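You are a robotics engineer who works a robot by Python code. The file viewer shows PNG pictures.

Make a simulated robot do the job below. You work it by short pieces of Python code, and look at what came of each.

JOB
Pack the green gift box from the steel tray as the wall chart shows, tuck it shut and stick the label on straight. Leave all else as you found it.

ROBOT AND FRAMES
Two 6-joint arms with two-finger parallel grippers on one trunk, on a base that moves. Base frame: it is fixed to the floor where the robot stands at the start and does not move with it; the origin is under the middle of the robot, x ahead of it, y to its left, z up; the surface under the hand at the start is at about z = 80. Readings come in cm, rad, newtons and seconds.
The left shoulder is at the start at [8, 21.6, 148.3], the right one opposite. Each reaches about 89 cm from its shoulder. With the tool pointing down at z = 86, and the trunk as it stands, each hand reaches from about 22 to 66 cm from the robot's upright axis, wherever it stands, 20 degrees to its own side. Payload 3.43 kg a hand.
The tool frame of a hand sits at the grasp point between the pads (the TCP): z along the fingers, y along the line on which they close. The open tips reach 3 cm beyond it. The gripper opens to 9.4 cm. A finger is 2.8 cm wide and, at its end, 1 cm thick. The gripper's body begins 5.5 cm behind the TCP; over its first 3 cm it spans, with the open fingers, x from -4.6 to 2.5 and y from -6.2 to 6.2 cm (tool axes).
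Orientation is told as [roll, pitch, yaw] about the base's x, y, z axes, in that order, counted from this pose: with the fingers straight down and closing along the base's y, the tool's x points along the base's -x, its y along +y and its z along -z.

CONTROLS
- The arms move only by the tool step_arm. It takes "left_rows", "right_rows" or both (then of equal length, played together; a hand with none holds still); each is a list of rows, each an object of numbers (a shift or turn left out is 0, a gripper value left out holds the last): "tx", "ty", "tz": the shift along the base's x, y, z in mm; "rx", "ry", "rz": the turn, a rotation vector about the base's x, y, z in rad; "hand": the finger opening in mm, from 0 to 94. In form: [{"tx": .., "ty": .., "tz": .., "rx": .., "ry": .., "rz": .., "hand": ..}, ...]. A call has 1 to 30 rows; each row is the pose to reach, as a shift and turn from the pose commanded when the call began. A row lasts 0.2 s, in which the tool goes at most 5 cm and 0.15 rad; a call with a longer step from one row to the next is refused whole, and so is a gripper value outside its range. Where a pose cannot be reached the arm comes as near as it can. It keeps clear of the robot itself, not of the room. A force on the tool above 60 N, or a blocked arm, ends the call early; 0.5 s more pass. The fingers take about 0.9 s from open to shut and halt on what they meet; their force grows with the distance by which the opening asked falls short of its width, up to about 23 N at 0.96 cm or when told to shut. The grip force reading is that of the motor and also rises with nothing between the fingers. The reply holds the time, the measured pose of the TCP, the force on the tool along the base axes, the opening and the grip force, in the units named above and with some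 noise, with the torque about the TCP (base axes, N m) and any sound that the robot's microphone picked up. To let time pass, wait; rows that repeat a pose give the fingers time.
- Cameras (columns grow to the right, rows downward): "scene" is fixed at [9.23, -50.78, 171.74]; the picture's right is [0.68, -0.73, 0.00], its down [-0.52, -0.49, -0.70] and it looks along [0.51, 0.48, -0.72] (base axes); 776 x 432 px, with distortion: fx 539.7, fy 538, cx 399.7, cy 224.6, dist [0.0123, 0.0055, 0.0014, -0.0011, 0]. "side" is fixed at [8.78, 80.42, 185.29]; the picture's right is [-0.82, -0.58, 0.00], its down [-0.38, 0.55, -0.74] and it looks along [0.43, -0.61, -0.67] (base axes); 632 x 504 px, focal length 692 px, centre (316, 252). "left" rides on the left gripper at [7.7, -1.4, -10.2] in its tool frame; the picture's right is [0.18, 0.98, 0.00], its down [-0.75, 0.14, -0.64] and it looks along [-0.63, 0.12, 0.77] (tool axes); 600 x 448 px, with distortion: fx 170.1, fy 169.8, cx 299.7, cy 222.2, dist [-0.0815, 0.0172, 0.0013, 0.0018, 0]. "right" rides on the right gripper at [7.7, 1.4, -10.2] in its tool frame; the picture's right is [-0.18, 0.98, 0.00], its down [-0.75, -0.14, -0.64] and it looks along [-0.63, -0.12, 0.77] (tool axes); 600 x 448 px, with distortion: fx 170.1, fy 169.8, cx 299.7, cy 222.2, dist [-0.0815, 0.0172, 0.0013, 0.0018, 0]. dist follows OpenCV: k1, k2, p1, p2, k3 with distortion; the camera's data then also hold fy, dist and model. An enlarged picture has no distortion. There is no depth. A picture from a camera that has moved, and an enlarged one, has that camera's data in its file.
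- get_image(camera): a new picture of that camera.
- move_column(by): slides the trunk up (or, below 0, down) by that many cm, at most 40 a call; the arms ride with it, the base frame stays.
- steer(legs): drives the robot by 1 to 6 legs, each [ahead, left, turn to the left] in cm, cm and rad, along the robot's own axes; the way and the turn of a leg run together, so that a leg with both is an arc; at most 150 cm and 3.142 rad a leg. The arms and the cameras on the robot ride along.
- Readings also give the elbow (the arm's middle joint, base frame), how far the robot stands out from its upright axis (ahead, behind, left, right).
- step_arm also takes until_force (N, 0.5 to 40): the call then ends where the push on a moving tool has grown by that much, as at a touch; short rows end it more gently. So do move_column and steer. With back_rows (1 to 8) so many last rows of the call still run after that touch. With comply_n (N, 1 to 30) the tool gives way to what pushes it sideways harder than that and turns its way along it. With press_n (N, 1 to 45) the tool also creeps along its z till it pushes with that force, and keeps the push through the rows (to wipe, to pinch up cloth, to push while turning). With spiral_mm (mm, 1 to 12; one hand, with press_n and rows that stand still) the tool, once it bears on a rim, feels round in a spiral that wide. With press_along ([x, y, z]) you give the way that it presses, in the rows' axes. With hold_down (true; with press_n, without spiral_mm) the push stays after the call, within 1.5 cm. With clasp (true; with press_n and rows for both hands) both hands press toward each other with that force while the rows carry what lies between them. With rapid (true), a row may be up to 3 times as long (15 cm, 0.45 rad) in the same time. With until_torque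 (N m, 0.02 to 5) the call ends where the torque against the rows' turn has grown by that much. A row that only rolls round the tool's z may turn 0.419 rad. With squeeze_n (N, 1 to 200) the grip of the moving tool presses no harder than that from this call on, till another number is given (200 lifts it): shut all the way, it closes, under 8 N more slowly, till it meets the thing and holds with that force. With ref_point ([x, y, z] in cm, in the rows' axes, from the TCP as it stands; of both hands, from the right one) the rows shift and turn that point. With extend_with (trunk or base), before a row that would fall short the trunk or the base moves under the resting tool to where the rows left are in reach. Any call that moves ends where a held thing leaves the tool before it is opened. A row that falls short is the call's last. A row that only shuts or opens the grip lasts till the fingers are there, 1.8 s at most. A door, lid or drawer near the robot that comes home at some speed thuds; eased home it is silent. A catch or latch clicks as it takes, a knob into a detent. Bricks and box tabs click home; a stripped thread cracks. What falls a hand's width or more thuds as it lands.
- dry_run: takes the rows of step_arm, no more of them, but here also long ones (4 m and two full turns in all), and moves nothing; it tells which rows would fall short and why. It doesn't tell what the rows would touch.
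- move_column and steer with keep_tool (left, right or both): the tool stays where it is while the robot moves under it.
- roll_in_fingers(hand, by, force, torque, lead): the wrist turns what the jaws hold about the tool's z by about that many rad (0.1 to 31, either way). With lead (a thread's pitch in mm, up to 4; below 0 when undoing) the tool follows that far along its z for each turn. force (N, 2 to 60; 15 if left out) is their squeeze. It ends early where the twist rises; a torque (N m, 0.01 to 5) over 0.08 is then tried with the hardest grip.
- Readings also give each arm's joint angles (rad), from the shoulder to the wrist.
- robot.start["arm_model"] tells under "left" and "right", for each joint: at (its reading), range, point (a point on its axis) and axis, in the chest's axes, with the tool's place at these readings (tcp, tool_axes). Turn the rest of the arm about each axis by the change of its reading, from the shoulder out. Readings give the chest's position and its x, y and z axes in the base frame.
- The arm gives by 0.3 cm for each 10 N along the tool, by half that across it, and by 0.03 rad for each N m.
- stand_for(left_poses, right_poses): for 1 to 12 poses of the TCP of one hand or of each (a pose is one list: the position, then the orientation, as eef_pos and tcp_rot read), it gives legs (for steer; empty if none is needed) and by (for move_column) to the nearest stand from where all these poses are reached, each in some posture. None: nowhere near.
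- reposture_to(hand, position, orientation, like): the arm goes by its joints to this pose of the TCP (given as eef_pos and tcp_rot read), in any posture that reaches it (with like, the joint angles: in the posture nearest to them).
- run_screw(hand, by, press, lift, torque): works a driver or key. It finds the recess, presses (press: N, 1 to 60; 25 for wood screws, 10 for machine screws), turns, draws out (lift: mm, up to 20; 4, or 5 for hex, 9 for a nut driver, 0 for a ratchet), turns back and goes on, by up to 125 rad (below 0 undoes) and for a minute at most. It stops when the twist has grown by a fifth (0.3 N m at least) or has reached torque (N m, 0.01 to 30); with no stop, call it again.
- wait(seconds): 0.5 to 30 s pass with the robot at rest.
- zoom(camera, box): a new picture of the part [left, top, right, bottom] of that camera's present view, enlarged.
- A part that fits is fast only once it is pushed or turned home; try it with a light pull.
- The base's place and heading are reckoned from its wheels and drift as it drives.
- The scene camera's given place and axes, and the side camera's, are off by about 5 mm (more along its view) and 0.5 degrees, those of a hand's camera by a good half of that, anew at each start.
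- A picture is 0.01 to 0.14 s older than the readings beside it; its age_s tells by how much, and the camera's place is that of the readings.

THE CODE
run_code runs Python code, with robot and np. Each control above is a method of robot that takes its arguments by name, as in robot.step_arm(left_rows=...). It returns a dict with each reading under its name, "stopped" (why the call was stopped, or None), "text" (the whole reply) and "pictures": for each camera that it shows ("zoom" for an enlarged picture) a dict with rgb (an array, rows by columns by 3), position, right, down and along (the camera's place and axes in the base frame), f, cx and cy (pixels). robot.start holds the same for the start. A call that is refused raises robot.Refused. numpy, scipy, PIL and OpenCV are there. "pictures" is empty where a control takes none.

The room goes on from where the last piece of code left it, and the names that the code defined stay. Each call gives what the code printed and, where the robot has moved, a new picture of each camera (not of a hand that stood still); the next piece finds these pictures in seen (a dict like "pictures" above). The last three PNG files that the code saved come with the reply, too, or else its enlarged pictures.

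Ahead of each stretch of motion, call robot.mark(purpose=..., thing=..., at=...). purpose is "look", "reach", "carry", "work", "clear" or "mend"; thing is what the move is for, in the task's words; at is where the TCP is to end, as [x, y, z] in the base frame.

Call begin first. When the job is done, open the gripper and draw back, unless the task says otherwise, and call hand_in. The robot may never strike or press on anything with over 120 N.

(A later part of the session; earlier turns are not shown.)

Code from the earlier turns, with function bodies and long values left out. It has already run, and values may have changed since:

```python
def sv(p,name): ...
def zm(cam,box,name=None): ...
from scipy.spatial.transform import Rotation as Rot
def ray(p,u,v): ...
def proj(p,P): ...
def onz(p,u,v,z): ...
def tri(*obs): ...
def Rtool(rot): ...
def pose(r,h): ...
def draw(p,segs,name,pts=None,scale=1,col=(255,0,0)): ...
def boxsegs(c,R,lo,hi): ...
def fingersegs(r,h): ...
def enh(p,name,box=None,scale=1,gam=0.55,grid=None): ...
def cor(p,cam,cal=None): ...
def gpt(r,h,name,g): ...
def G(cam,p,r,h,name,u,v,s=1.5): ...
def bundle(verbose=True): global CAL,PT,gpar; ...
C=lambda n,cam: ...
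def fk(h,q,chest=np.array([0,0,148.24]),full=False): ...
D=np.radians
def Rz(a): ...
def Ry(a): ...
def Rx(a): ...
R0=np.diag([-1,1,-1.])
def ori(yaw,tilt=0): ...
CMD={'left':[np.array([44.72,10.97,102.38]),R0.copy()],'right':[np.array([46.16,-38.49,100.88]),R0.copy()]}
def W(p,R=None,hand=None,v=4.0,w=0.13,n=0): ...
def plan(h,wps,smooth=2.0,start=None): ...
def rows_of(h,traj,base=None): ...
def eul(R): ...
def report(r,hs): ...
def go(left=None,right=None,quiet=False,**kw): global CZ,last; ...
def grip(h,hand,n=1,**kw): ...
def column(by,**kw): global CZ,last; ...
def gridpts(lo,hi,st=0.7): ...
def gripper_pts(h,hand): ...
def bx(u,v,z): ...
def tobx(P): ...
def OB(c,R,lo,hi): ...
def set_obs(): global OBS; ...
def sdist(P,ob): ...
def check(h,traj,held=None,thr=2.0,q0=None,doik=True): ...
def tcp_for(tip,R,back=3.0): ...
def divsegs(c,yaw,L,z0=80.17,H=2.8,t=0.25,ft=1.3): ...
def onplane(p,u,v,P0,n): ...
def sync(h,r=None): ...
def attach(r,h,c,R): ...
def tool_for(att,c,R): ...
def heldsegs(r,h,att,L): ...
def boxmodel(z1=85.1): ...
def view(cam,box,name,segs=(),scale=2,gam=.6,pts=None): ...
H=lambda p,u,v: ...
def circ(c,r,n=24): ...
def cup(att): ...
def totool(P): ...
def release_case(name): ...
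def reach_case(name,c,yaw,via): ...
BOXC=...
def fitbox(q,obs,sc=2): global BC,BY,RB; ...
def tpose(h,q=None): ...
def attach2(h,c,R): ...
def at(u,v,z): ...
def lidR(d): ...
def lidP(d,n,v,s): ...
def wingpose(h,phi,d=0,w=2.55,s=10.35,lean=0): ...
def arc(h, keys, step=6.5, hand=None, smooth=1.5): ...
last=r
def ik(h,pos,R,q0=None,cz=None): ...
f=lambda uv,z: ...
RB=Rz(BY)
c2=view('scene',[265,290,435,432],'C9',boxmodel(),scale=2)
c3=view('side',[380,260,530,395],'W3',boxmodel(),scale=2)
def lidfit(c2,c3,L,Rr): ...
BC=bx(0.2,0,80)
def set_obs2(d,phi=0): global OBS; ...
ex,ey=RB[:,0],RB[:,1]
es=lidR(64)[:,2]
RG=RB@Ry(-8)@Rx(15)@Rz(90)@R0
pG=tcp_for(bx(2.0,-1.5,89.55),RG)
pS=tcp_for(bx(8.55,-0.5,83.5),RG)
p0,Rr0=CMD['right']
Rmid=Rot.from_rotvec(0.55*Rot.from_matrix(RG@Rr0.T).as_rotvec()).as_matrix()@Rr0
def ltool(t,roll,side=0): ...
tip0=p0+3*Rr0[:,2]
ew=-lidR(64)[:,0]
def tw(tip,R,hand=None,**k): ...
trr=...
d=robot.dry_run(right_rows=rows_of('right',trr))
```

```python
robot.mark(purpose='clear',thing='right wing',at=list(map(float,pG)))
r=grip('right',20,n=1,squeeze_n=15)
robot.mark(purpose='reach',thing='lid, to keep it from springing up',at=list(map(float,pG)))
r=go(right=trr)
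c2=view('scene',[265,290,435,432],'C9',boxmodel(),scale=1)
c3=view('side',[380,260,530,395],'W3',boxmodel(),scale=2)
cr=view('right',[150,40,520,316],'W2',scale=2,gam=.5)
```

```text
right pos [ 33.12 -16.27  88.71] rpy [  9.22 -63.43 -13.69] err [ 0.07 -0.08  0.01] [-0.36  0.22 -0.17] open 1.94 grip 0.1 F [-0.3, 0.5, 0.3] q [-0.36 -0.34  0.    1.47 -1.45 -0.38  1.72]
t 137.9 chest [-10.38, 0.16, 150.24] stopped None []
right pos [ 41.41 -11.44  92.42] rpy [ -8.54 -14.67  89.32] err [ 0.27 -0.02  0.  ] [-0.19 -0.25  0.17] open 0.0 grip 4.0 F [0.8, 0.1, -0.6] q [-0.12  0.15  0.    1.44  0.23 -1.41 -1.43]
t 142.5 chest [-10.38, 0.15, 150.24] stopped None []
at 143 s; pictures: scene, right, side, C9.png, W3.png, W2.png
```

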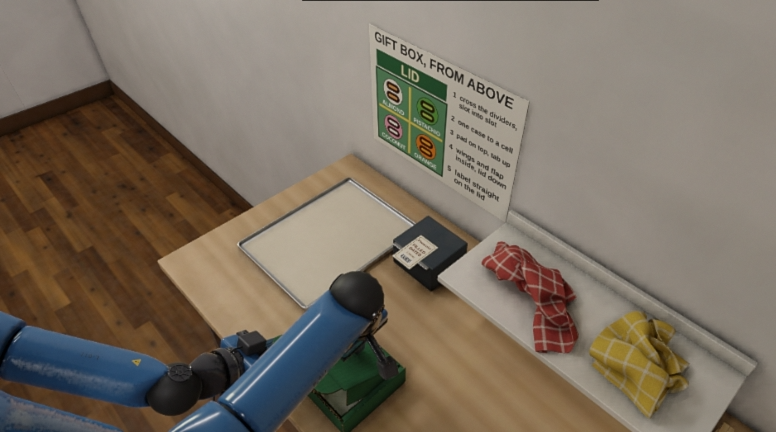

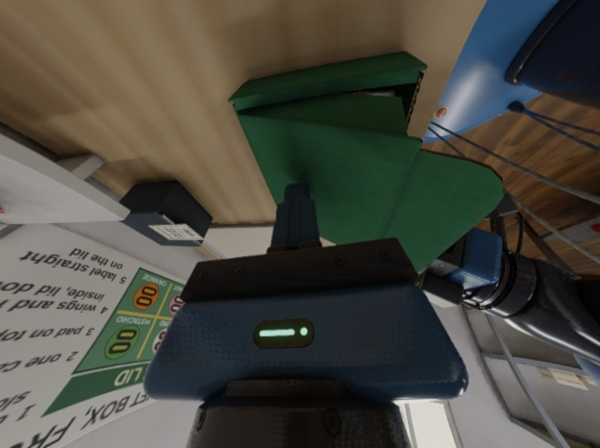

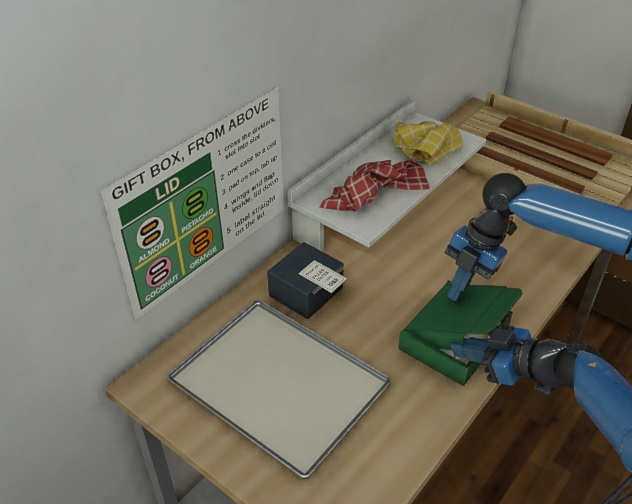

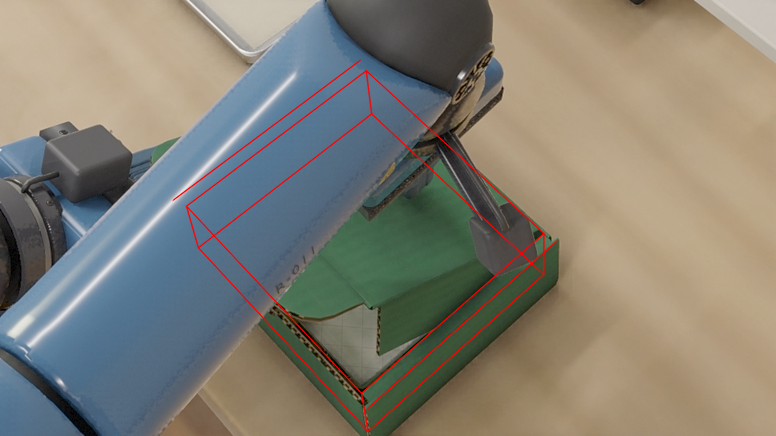

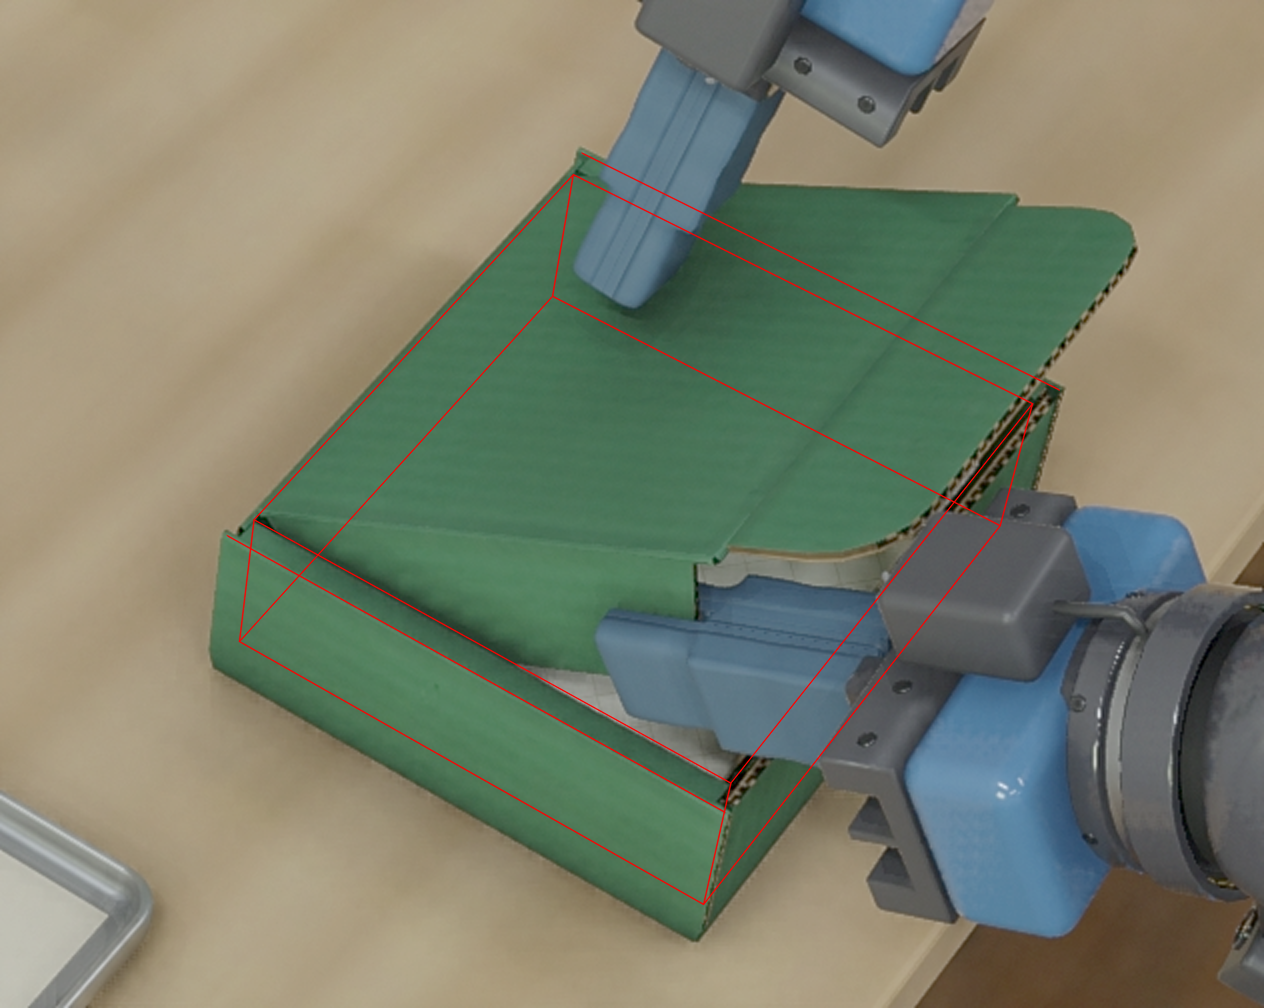

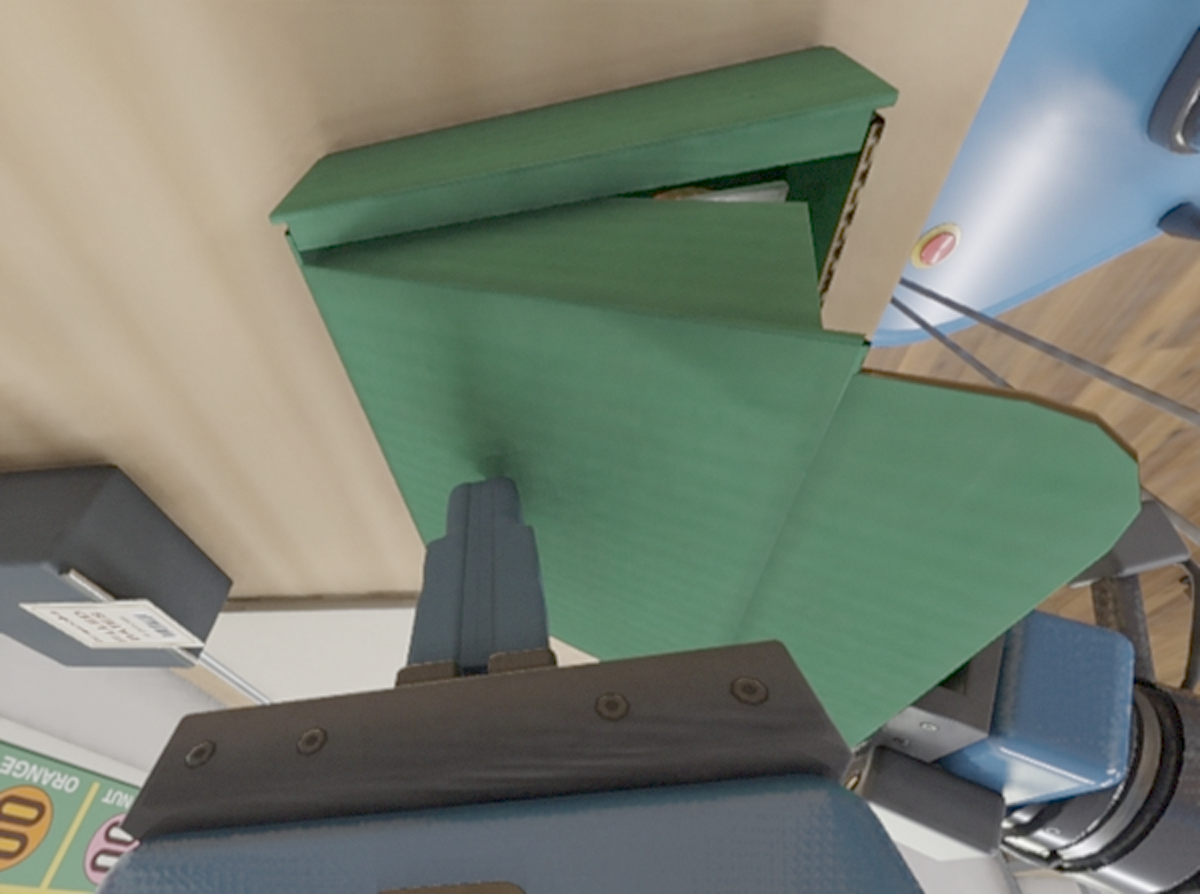

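```python
robot.mark(purpose='clear',thing='left wing',at=list(map(float,CMD['left'][0]+3.8*es+4.5*ey)))
r=grip('left',20,n=3,squeeze_n=15)
print(r['right_contact_force'])
c3=view('side',[380,260,530,395],'W3',boxmodel(),scale=2)
cr=view('right',[150,40,520,316],'W2',scale=2,gam=.5)
```

```text
left pos [34.   -1.36 88.69] rpy [ -9.28 -63.37   7.45] err [ 0.16 -0.09 -0.01] [ 0.35  0.24 -0.03] open 2.08 grip 0.2 F [0.3, 0.5, -0.1] q [-0.89 -0.08  0.    1.25 -1.33 -0.76  1.78]
t 143.7 chest [-10.35, 0.17, 150.24] stopped None []
[2.4, -0.5, 2.4]
at 144 s; pictures: scene, left, side, W3.png, W2.png
```

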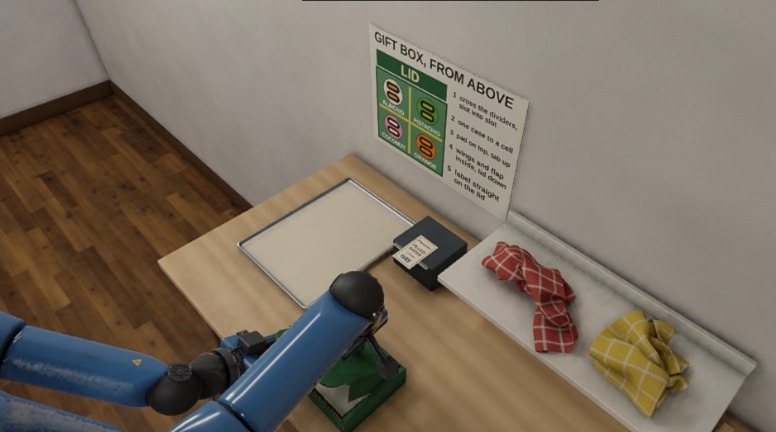

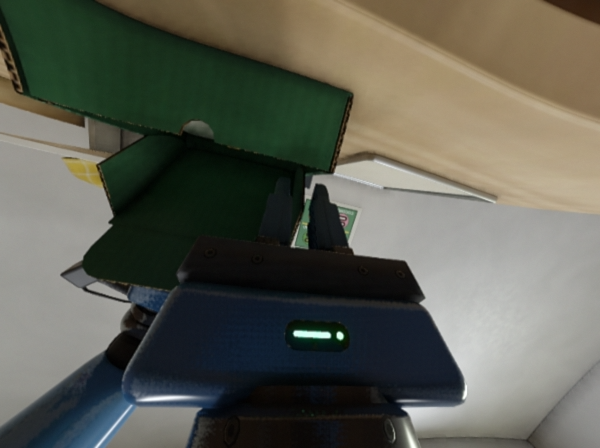

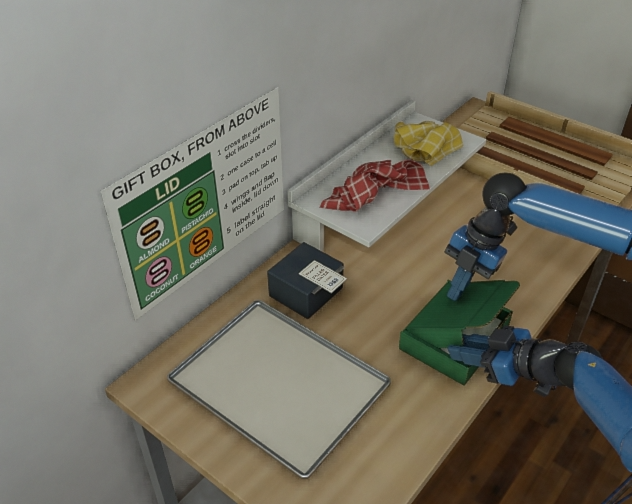

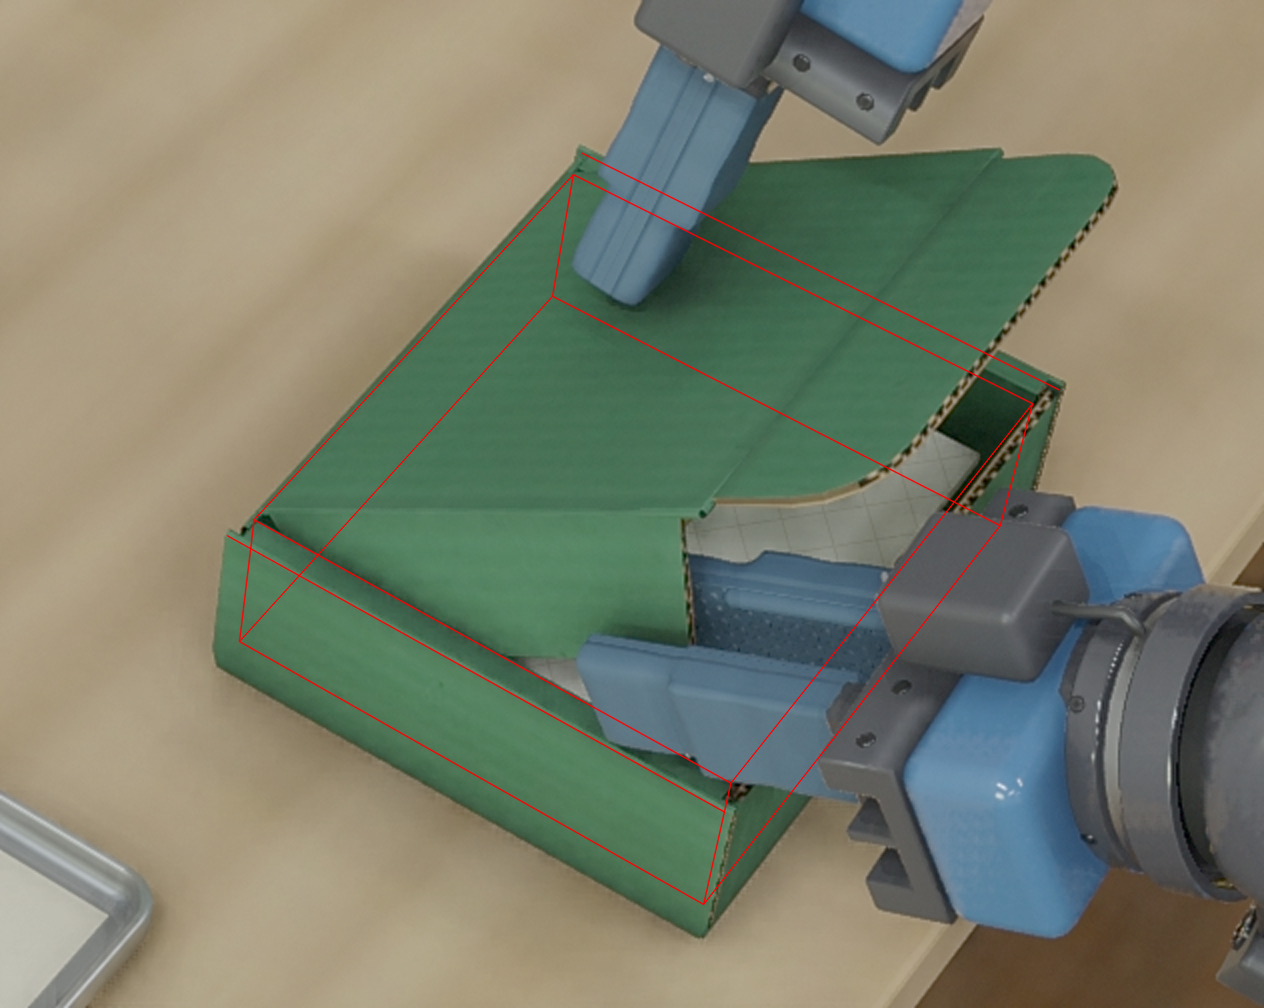

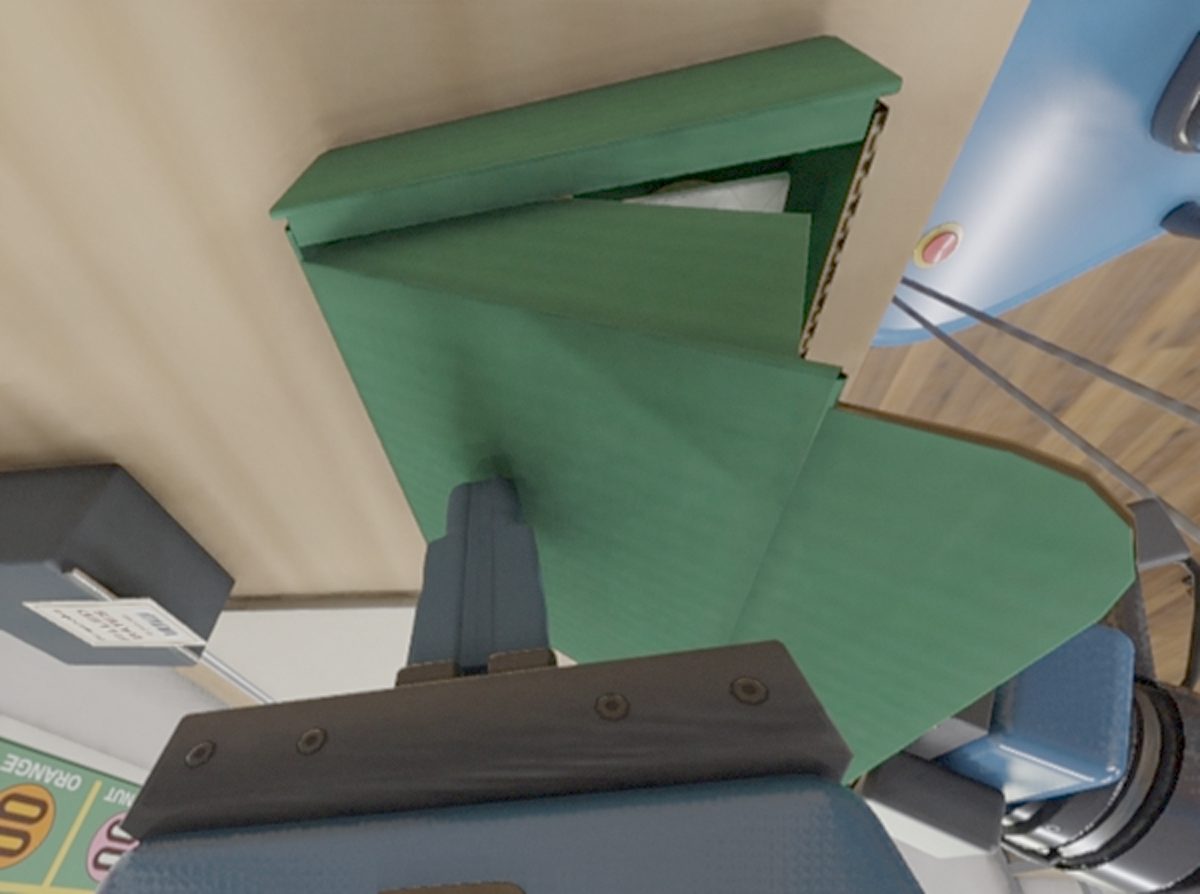

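```python
a,e=tri(H(c3,1001,151),H(cr,842,370)); print('lid corner R',tobx(a),e)
print('lid corner L',tobx(onplane(*H(c3,703,511),bx(0,7.65,80),ey)))
print('BL',tobx(onz(*H(c3,227,532),85.15)),'BR',tobx(onz(*H(c3,579,147),85.15)),'FL',tobx(onz(*H(c3,735,806),85.1)),'FR',tobx(onz(*H(c3,1065,384),85.1)))
pr,Rr_=tpose('right'); print('right cam pose',tobx(pr),'reading',tobx(pose(last,'right')[0]),'cmd',tobx(CMD['right'][0]))
for sx in(1.4,-1.4): print('corner',tobx(pose(last,'right')[0]+Rr_@[sx,1.0,3]))
def segdist(a,b,c,d):
    t=np.linspace(0,1,40)[:,None]; A=a+(b-a)*t; B=c+(d-c)*t
    return np.linalg.norm(A[:,None]-B[None],axis=2).min()
def armgap(Lp,LR,Rp,RR_,ql=None,qr=None,hl=0,hr=0):
    ch=np.array(last['chest position']); ql,e1=ik('left',Lp,LR,ql); qr,e2=ik('right',Rp,RR_,qr)
    Pl=fk('left',ql,ch,True)[2]; Pr=fk('right',qr,ch,True)[2]
    gl=np.vstack(list(gripper_pts('left',hl).values()))[::3]@LR.T+Lp; gr=np.vstack(list(gripper_pts('right',hr).values()))[::3]@RR_.T+Rp
    t=np.linspace(0,1,40)[:,None]; fr=Pr[3]+(Pr[5]-Pr[3])*t; fl=Pl[3]+(Pl[5]-Pl[3])*t
    dd=lambda A,B:np.linalg.norm(A[:,None]-B[None],axis=2).min()
    return dict(hands=round(dd(gl,gr),1),Lhand_Rfore=round(dd(gl,fr)-5,1),Rhand_Lfore=round(dd(gr,fl)-5,1),fore=round(dd(fl,fr)-10,1),e=round(e1+e2,2),ql=ql)
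def flapF(d,al,r=3.1,t=30):
    # front corner of the closed fingertips, in box (u,z), for flap direction al (deg from up, toward the robot)
    Cc=np.array([7.1-13.9*np.sin(D(d)),85.35+13.9*np.cos(D(d))]); e=np.array([-np.sin(D(al)),np.cos(D(al))]); n=np.array([np.cos(D(al)),np.sin(D(al))])
    if al>=90+t: return Cc+r*e+0.15*n
    return Cc+4.3*e+0.15*n+(4.3-r)*np.array([np.cos(D(t)),np.sin(D(t))])
def ltcp(F,v,R): return bx(F[0],v,F[1])-R@np.array([0,1.0,3.0])
for t,v in[(25,0),(30,0.5),(40,0.5)]:
    RL=ltool(t,-90)
    for al in(66,120,170):
        print(t,v,al,flapF(66,al,t=t),armgap(ltcp(flapF(66,al,t=t),v,RL),RL,CMD['right'][0]-[0,0,.8],CMD['right'][1],np.array([-0.8,0,0,1.5,-0.4,-1.2,-0.6]),np.array(last['right_joint angles'])))
```

```text
lid corner R [-4.64 -7.84 93.12] [0.13 0.13]
lid corner L [-4.65  7.65 93.17]
BL [ 7.23  8.83 85.15] BR [ 7.34 -8.98 85.15] FL [-7.31  8.57 85.1 ] FR [-7.24 -9.16 85.1 ]
right cam pose [ 1.66 -2.4  92.36] reading [ 1.87 -2.29 92.5 ] cmd [ 1.6  -2.28 92.42]
corner [ 1.35 -2.89 89.13]
corner [ 1.24 -0.18 89.84]
25 0 66 [-8.38 93.4 ] {'hands': np.float64(2.8), 'Lhand_Rfore': np.float64(0.7), 'Rhand_Lfore': np.float64(10.0), 'fore': np.float64(0.6), 'e': np.float64(0.0), 'ql': array([-0.92,  0.05,  0.  ,  1.64, -0.33, -1.4 , -0.7 ])}
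25 0 120 [-8.36 89.58] {'hands': np.float64(3.2), 'Lhand_Rfore': np.float64(1.3), 'Rhand_Lfore': np.float64(9.7), 'fore': np.float64(0.9), 'e': np.float64(0.0), 'ql': array([-0.92,  0.06,  0.  ,  1.51, -0.34, -1.29, -0.66])}
25 0 170 [-6.28 87.98] {'hands': np.float64(1.5), 'Lhand_Rfore': np.float64(1.4), 'Rhand_Lfore': np.float64(8.0), 'fore': np.float64(1.0), 'e': np.float64(0.0), 'ql': array([-0.88,  0.1 ,  0.  ,  1.4 , -0.34, -1.22, -0.68])}
30 0.5 66 [-8.43 93.49] {'hands': np.float64(3.7), 'Lhand_Rfore': np.float64(1.4), 'Rhand_Lfore': np.float64(11.7), 'fore': np.float64(1.4), 'e': np.float64(0.0), 'ql': array([-0.95,  0.01,  0.  ,  1.66, -0.41, -1.34, -0.65])}
30 0.5 120 [-8.36 89.58] {'hands': np.float64(4.1), 'Lhand_Rfore': np.float64(2.6), 'Rhand_Lfore': np.float64(11.7), 'fore': np.float64(2.0), 'e': np.float64(0.0), 'ql': array([-0.94,  0.02,  0.  ,  1.52, -0.43, -1.22, -0.6 ])}
30 0.5 170 [-6.28 87.98] {'hands': np.float64(2.2), 'Lhand_Rfore': np.float64(2.4), 'Rhand_Lfore': np.float64(10.0), 'fore': np.float64(2.2), 'e': np.float64(0.0), 'ql': array([-0.9 ,  0.07,  0.  ,  1.42, -0.42, -1.15, -0.61])}
40 0.5 66 [-8.55 93.66] {'hands': np.float64(5.1), 'Lhand_Rfore': np.float64(2.6), 'Rhand_Lfore': np.float64(14.9), 'fore': np.float64(2.2), 'e': np.float64(0.0), 'ql': array([-1.02, -0.04,  0.  ,  1.64, -0.6 , -1.22, -0.5 ])}
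40 0.5 120 [-8.48 89.75] {'hands': np.float64(5.8), 'Lhand_Rfore': np.float64(3.8), 'Rhand_Lfore': np.float64(14.9), 'fore': np.float64(3.6), 'e': np.float64(0.0), 'ql': array([-1.02, -0.03,  0.  ,  1.5 , -0.63, -1.12, -0.42])}
40 0.5 170 [-6.28 87.98] {'hands': np.float64(3.9), 'Lhand_Rfore': np.float64(4.1), 'Rhand_Lfore': np.float64(12.4), 'fore': np.float64(4.1), 'e': np.float64(0.0), 'ql': array([-0.97,  0.02,  0.  ,  1.39, -0.63, -1.04, -0.43])}
at 144 s; pictures: none, as the robot has not moved
```

```python
BC=bx(0,-0.15,80); BY=-2.6; RB=Rz(BY); ex,ey=RB[:,0],RB[:,1]; set_obs2(58)
TF=40; VF=0.5; RF=ltool(TF,-90)
def rot_about_hinge(p,dd):
    hp=bx(7.1,0,85.35); return hp+RB@Ry(-dd)@RB.T@(p-hp)
def right_press(d0,d1,n):
    p,R=CMD['right']; c=p+R@np.array([1.4,1.0,3.0])
    return [(rot_about_hinge(c,(d1-d0)*t)-R@np.array([1.4,1.0,3.0]),R,0) for t in (1-np.cos(np.linspace(0,np.pi,n+1)[1:]))/2]
p0,Rl0=CMD['left']; tip0=p0+3*Rl0[:,2]
F0=flapF(66,66,t=TF); pF0=ltcp(F0+[-0.2,1.0],VF,RF)
tl=plan('left',[tw(tip0+3.8*es+0.2*ew,ltool(62,4),20,v=1.6),tw(tip0+3.9*es+0.2*ew+4.8*ey,ltool(56,0),20,v=2,w=.1),
   tw(bx(-9,12.5,95),ltool(46,-48),4),W(pF0+[-0.6,3,2.2],RF,0),W(pF0,v=1.3)],smooth=1.5)
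check('left',tl)
n=len(tl); trr=[(CMD['right'][0],CMD['right'][1],0)]*7+right_press(57.5,66,8); trr+=trr[-1:]*(n-len(trr))
q=np.array(last['left_joint angles'])
for i in range(0,n,3):
    g=armgap(tl[i][0],tl[i][1],trr[i][0],trr[i][1],q,np.array(last['right_joint angles']),tl[i][2]); q=g.pop('ql'); print(i,{k:float(v) for k,v in g.items()})
d=robot.dry_run(left_rows=rows_of('left',tl),right_rows=rows_of('right',trr)); print(d['text'][:300])
```

```text
22 rows; close: {('fing', 'wallL'): (np.float64(1.14), 0), ('fing', 'wingL'): (np.float64(0.64), 0), ('fing', 'wingL2'): (np.float64(0.96), 0), ('body', 'flap'): (np.float64(1.29), 0), ('fing', 'wallF'): (np.float64(1.94), 1), ('fing', 'flap'): (np.float64(0.29), 21)} ik 0.0 maxdq 0.2 [-1.03 -0.04  0.    1.67 -0.6  -1.26 -0.5 ]
0 {'hands': 7.4, 'Lhand_Rfore': 14.7, 'Rhand_Lfore': 17.3, 'fore': 14.7, 'e': 0.0}
3 {'hands': 10.2, 'Lhand_Rfore': 14.7, 'Rhand_Lfore': 20.0, 'fore': 14.7, 'e': 0.0}
6 {'hands': 12.0, 'Lhand_Rfore': 16.0, 'Rhand_Lfore': 21.1, 'fore': 16.0, 'e': 0.0}
9 {'hands': 12.2, 'Lhand_Rfore': 14.6, 'Rhand_Lfore': 21.3, 'fore': 14.7, 'e': 0.0}
12 {'hands': 11.4, 'Lhand_Rfore': 12.7, 'Rhand_Lfore': 20.8, 'fore': 12.9, 'e': 0.0}
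15 {'hands': 8.0, 'Lhand_Rfore': 8.4, 'Rhand_Lfore': 18.1, 'fore': 8.3, 'e': 0.0}
18 {'hands': 5.1, 'Lhand_Rfore': 3.9, 'Rhand_Lfore': 15.8, 'fore': 3.9, 'e': 0.0}
21 {'hands': 4.2, 'Lhand_Rfore': 1.9, 'Rhand_Lfore': 14.5, 'fore': 1.7, 'e': 0.0}
every row is in reach
at 144 s; pictures: scene, side
```

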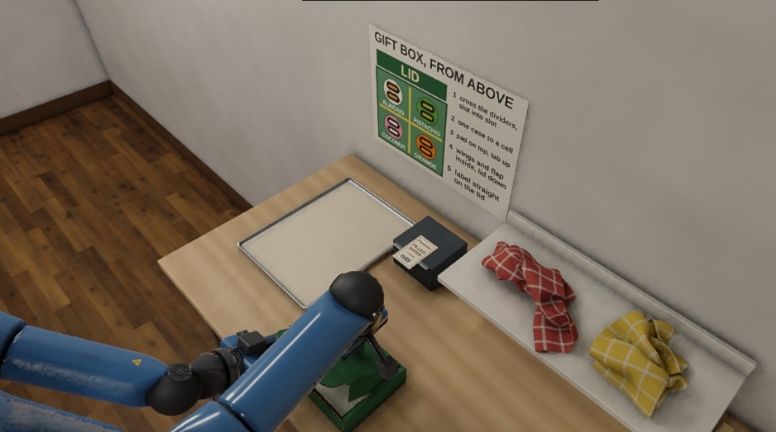

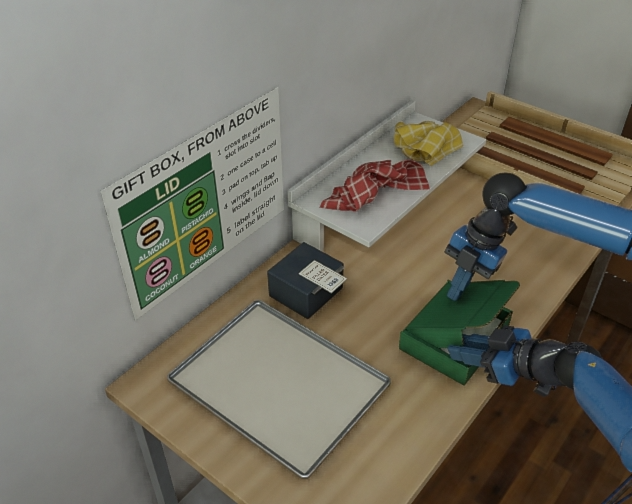

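```python
robot.mark(purpose='reach',thing='flap of the lid',at=list(map(float,pF0)))
r=go(left=tl,right=trr)
def lidsegs(d,phi):
    hp=bx(7.1,0,85.35); Rl=lidR(d)
    return boxsegs(hp,Rl,[0.14,-7.75,0],[0.15,7.75,13.9])+boxsegs(hp+Rl@[0,0,13.9],lidR(d+phi),[0.14,-7.3,0],[0.15,7.3,4.3])
c1=view('left',[130,40,500,316],'F1',boxmodel()+lidsegs(66,0),scale=2,gam=.5)
c3=view('side',[380,260,530,395],'W3',boxmodel()+lidsegs(66,0),scale=2)
cr=view('right',[150,40,520,316],'W2',scale=1,gam=.5)
```

```text
left pos [28.24 -7.98 96.31] rpy [ 40.34   0.34 -92.36] err [-0.02  0.21 -0.01] [ 0.33 -0.35  0.24] open 0.0 grip 0.1 F [-0.7, -0.2, -0.4] q [-1.03 -0.04  0.    1.67 -0.61 -1.25 -0.5 ]
right pos [ 40.93 -11.4   91.7 ] rpy [ -8.65 -14.67  89.21] err [ 0.27 -0.    0.22] [-0.19 -0.36  0.03] open 0.0 grip 4.7 F [1.2, -0.3, 3.2] q [-0.13  0.14  0.    1.44  0.23 -1.39 -1.43]
t 148.5 chest [-10.37, 0.17, 150.24] stopped None []
at 148 s; pictures: scene, right, left, side, F1.png, W3.png, W2.png
```

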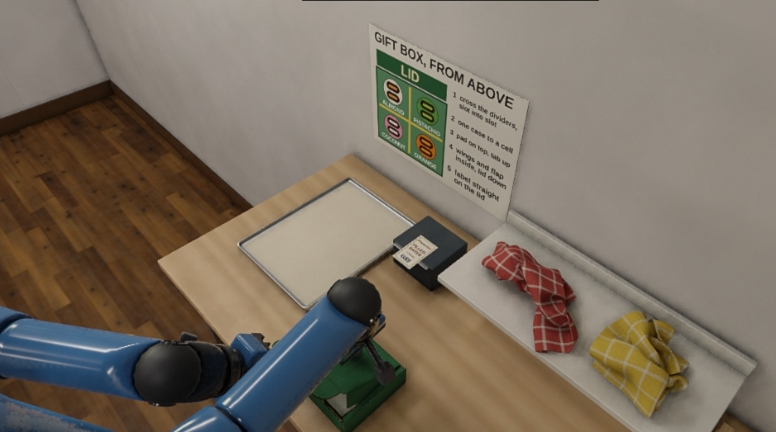

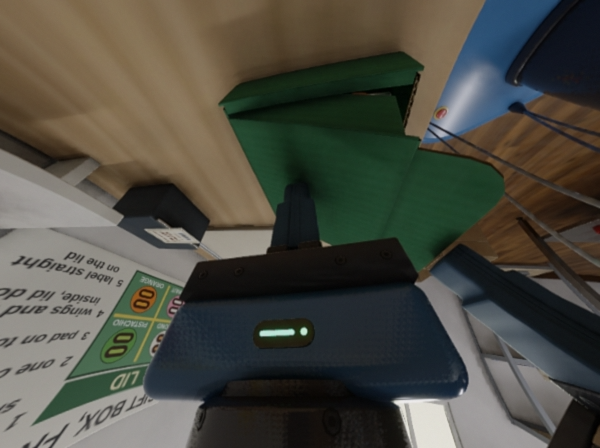

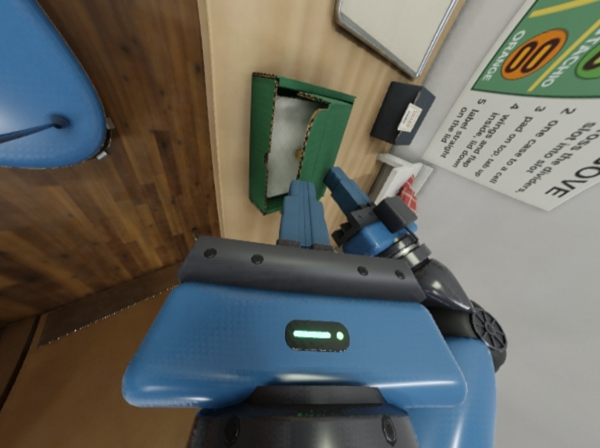

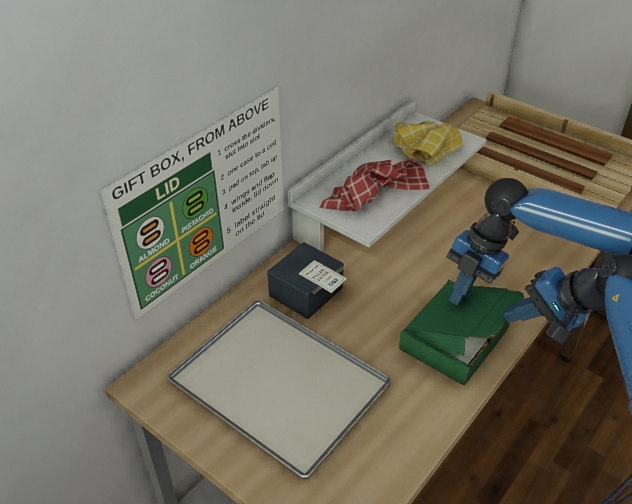

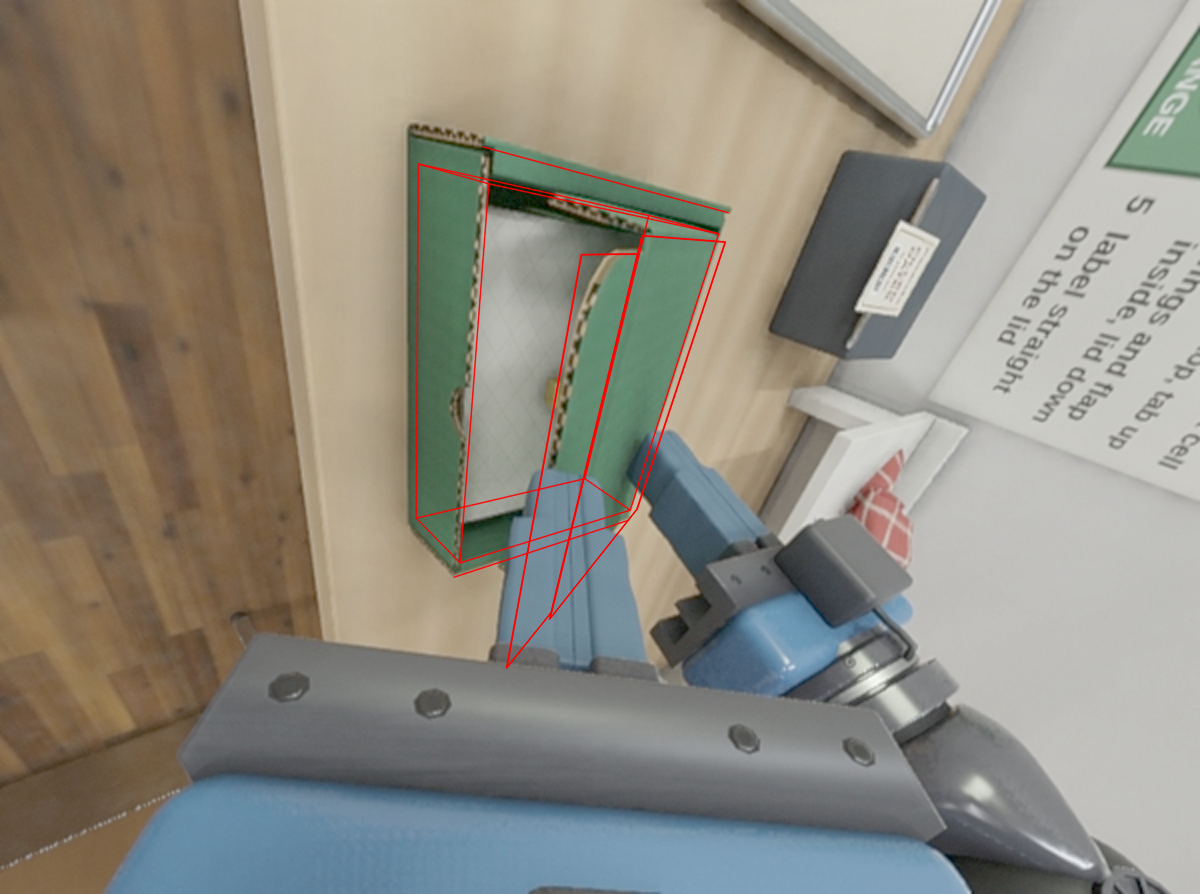

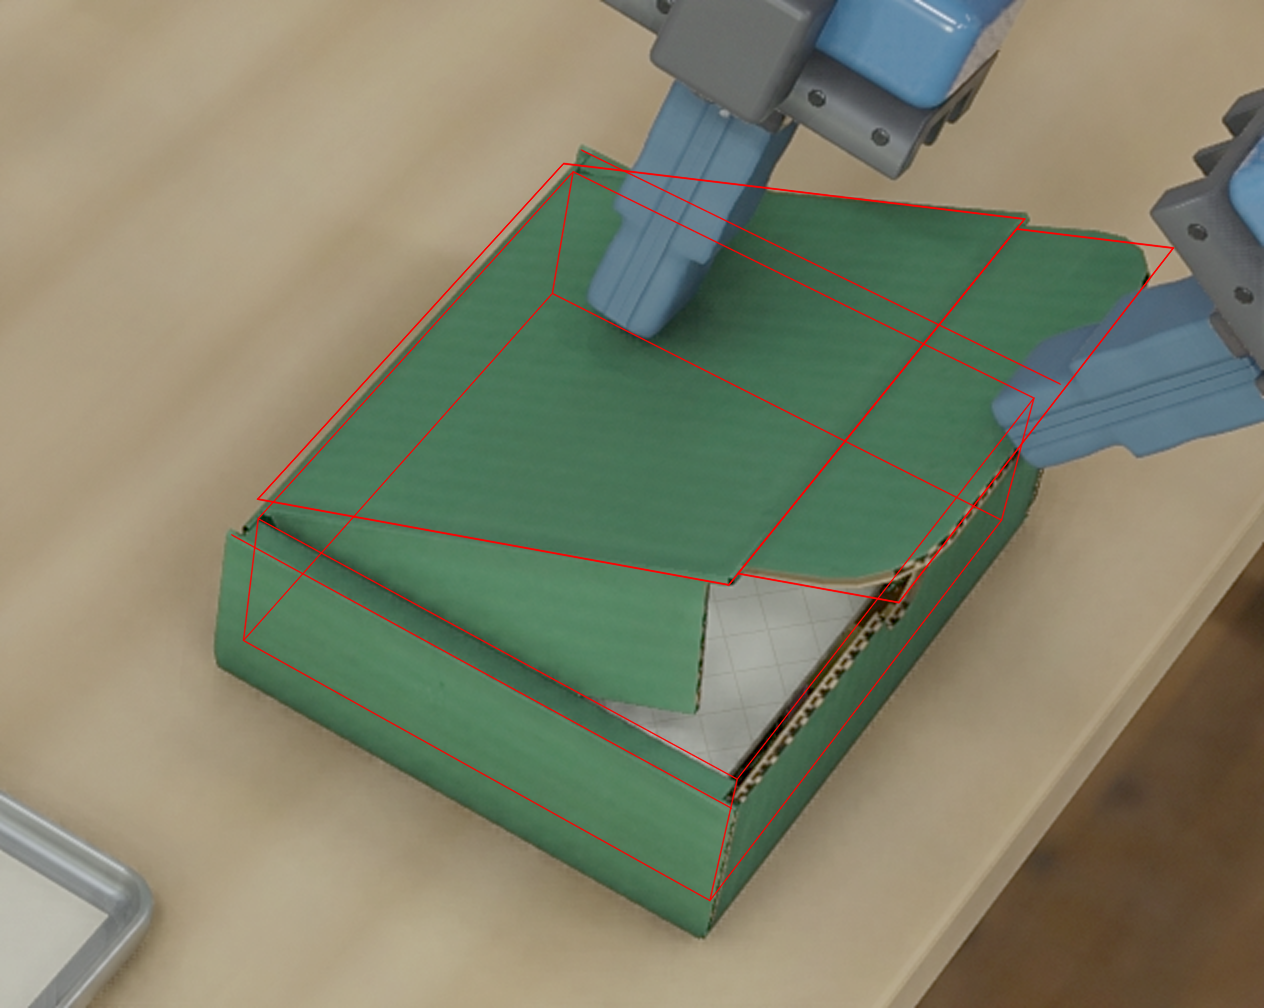

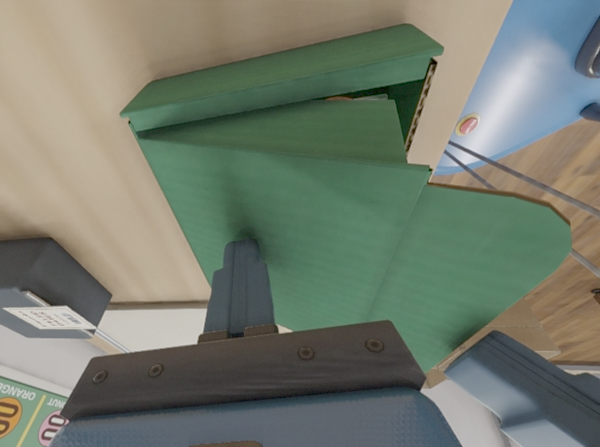

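```python
robot.mark(purpose='work',thing='flap, fold it in',at=list(map(float,ltcp(flapF(66,170,t=TF),VF,RF))))
tl=plan('left',[W(ltcp(flapF(66,al,t=TF),VF,RF),RF,0,v=0.6) for al in range(66,136,3)],smooth=1)
r=go(left=tl,until_force=10); print(r['right_contact_force'])
c1=view('left',[130,40,500,316],'F1',boxmodel()+lidsegs(66,69),scale=2,gam=.5)
c3=view('side',[380,260,530,395],'W3',boxmodel()+lidsegs(66,69),scale=2)
```

```text
left pos [29.2  -8.22 90.53] rpy [ 40.51   0.23 -92.53] err [ 0.09  0.01 -0.04] [ 0.21 -0.52  0.07] open 0.0 grip 0.2 F [-1.4, 0.7, 1.4] q [-1.01 -0.01  0.    1.44 -0.65 -1.09 -0.4 ]
t 151.4 chest [-10.38, 0.16, 150.24] stopped None []
[0.1, 0.4, -0.1]
at 151 s; pictures: scene, left, side, F1.png, W3.png
```

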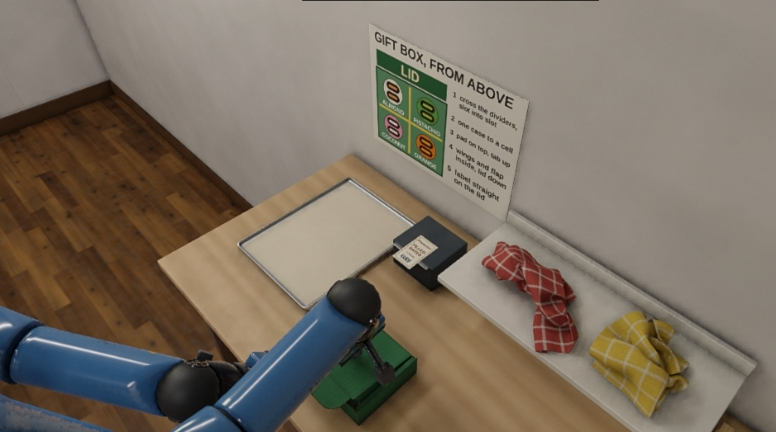

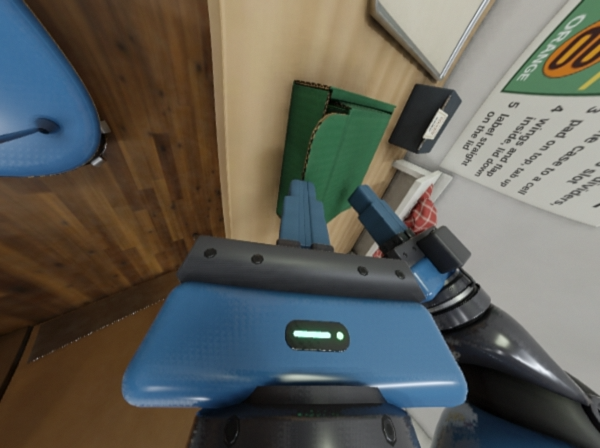

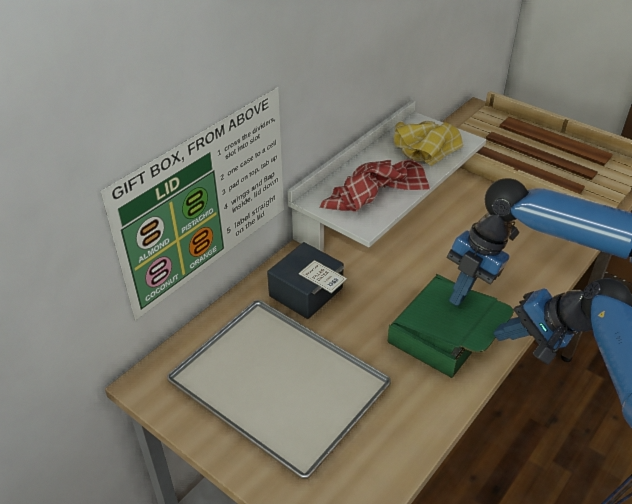

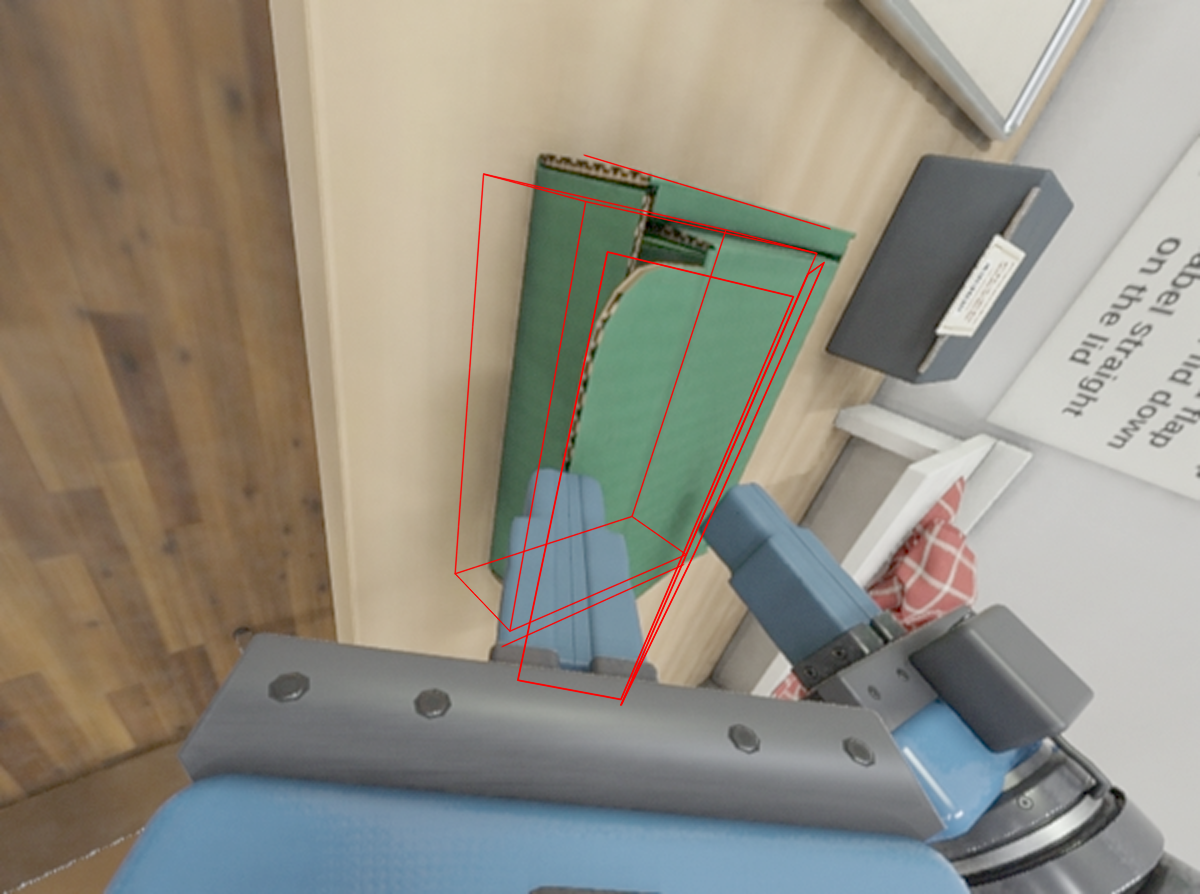

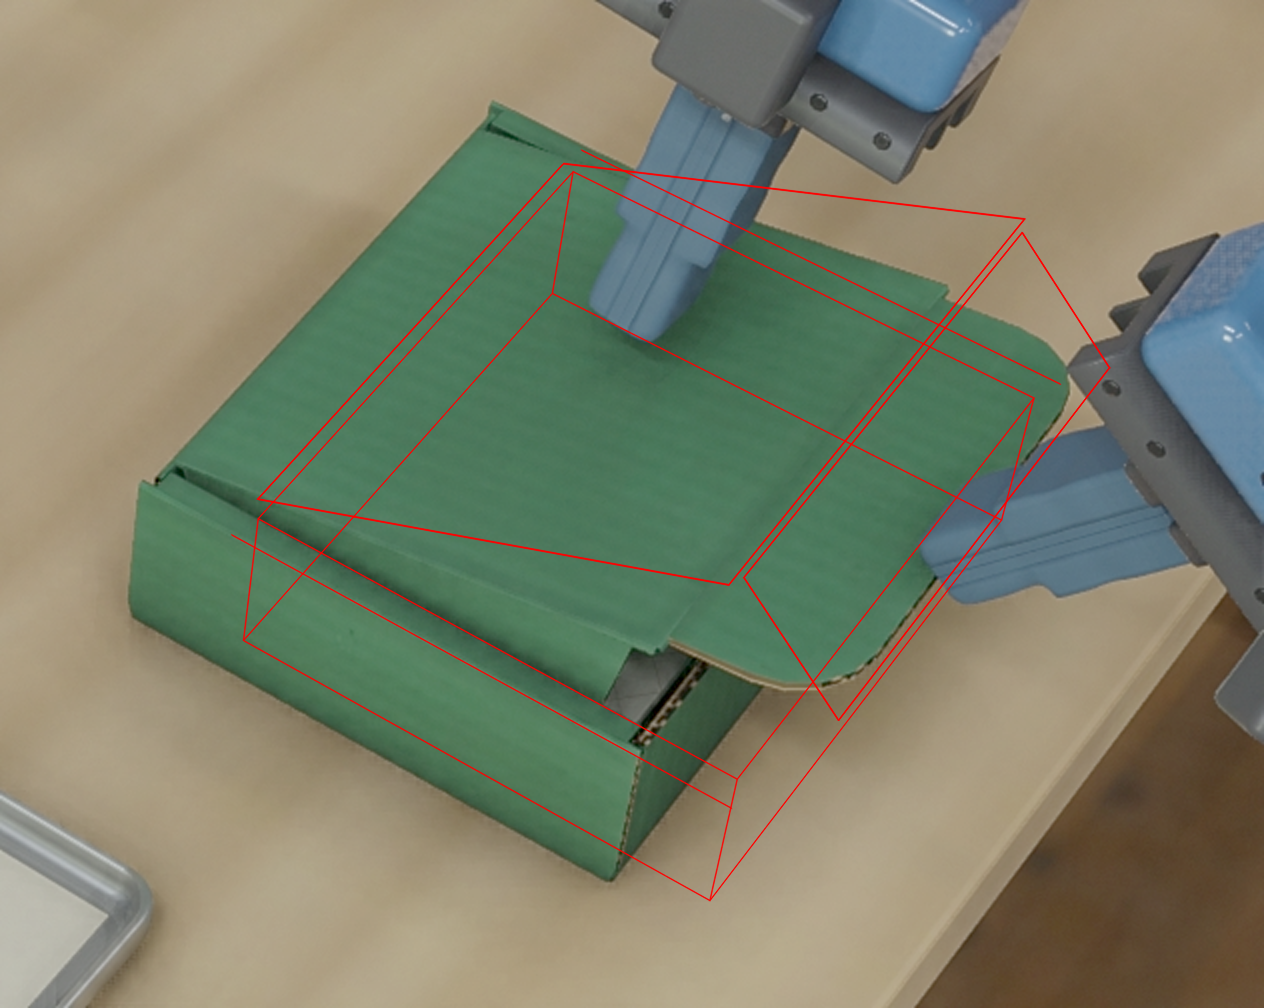

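```python
import inspect
c1=view('side',[380,260,530,395],'s1.png',scale=2)
c2=view('left',[130,40,500,316],'s2.png',scale=2)
c3=view('right',[150,40,520,316],'s3.png',scale=2)
print(c1['rgb'].shape,c2['rgb'].shape)
print(BOXC)
```

```text
(504, 632, 3) (447, 600, 3)
{'FLo': array([-7.2 ,  9.07, 85.08]), 'FRo': array([-7.25, -8.91, 85.08]), 'BRo': array([ 7.29, -8.85, 85.08]), 'BLo': array([ 7.21,  8.98, 85.08])}
at 151 s; pictures: s1.png.png, s2.png.png, s3.png.png
```

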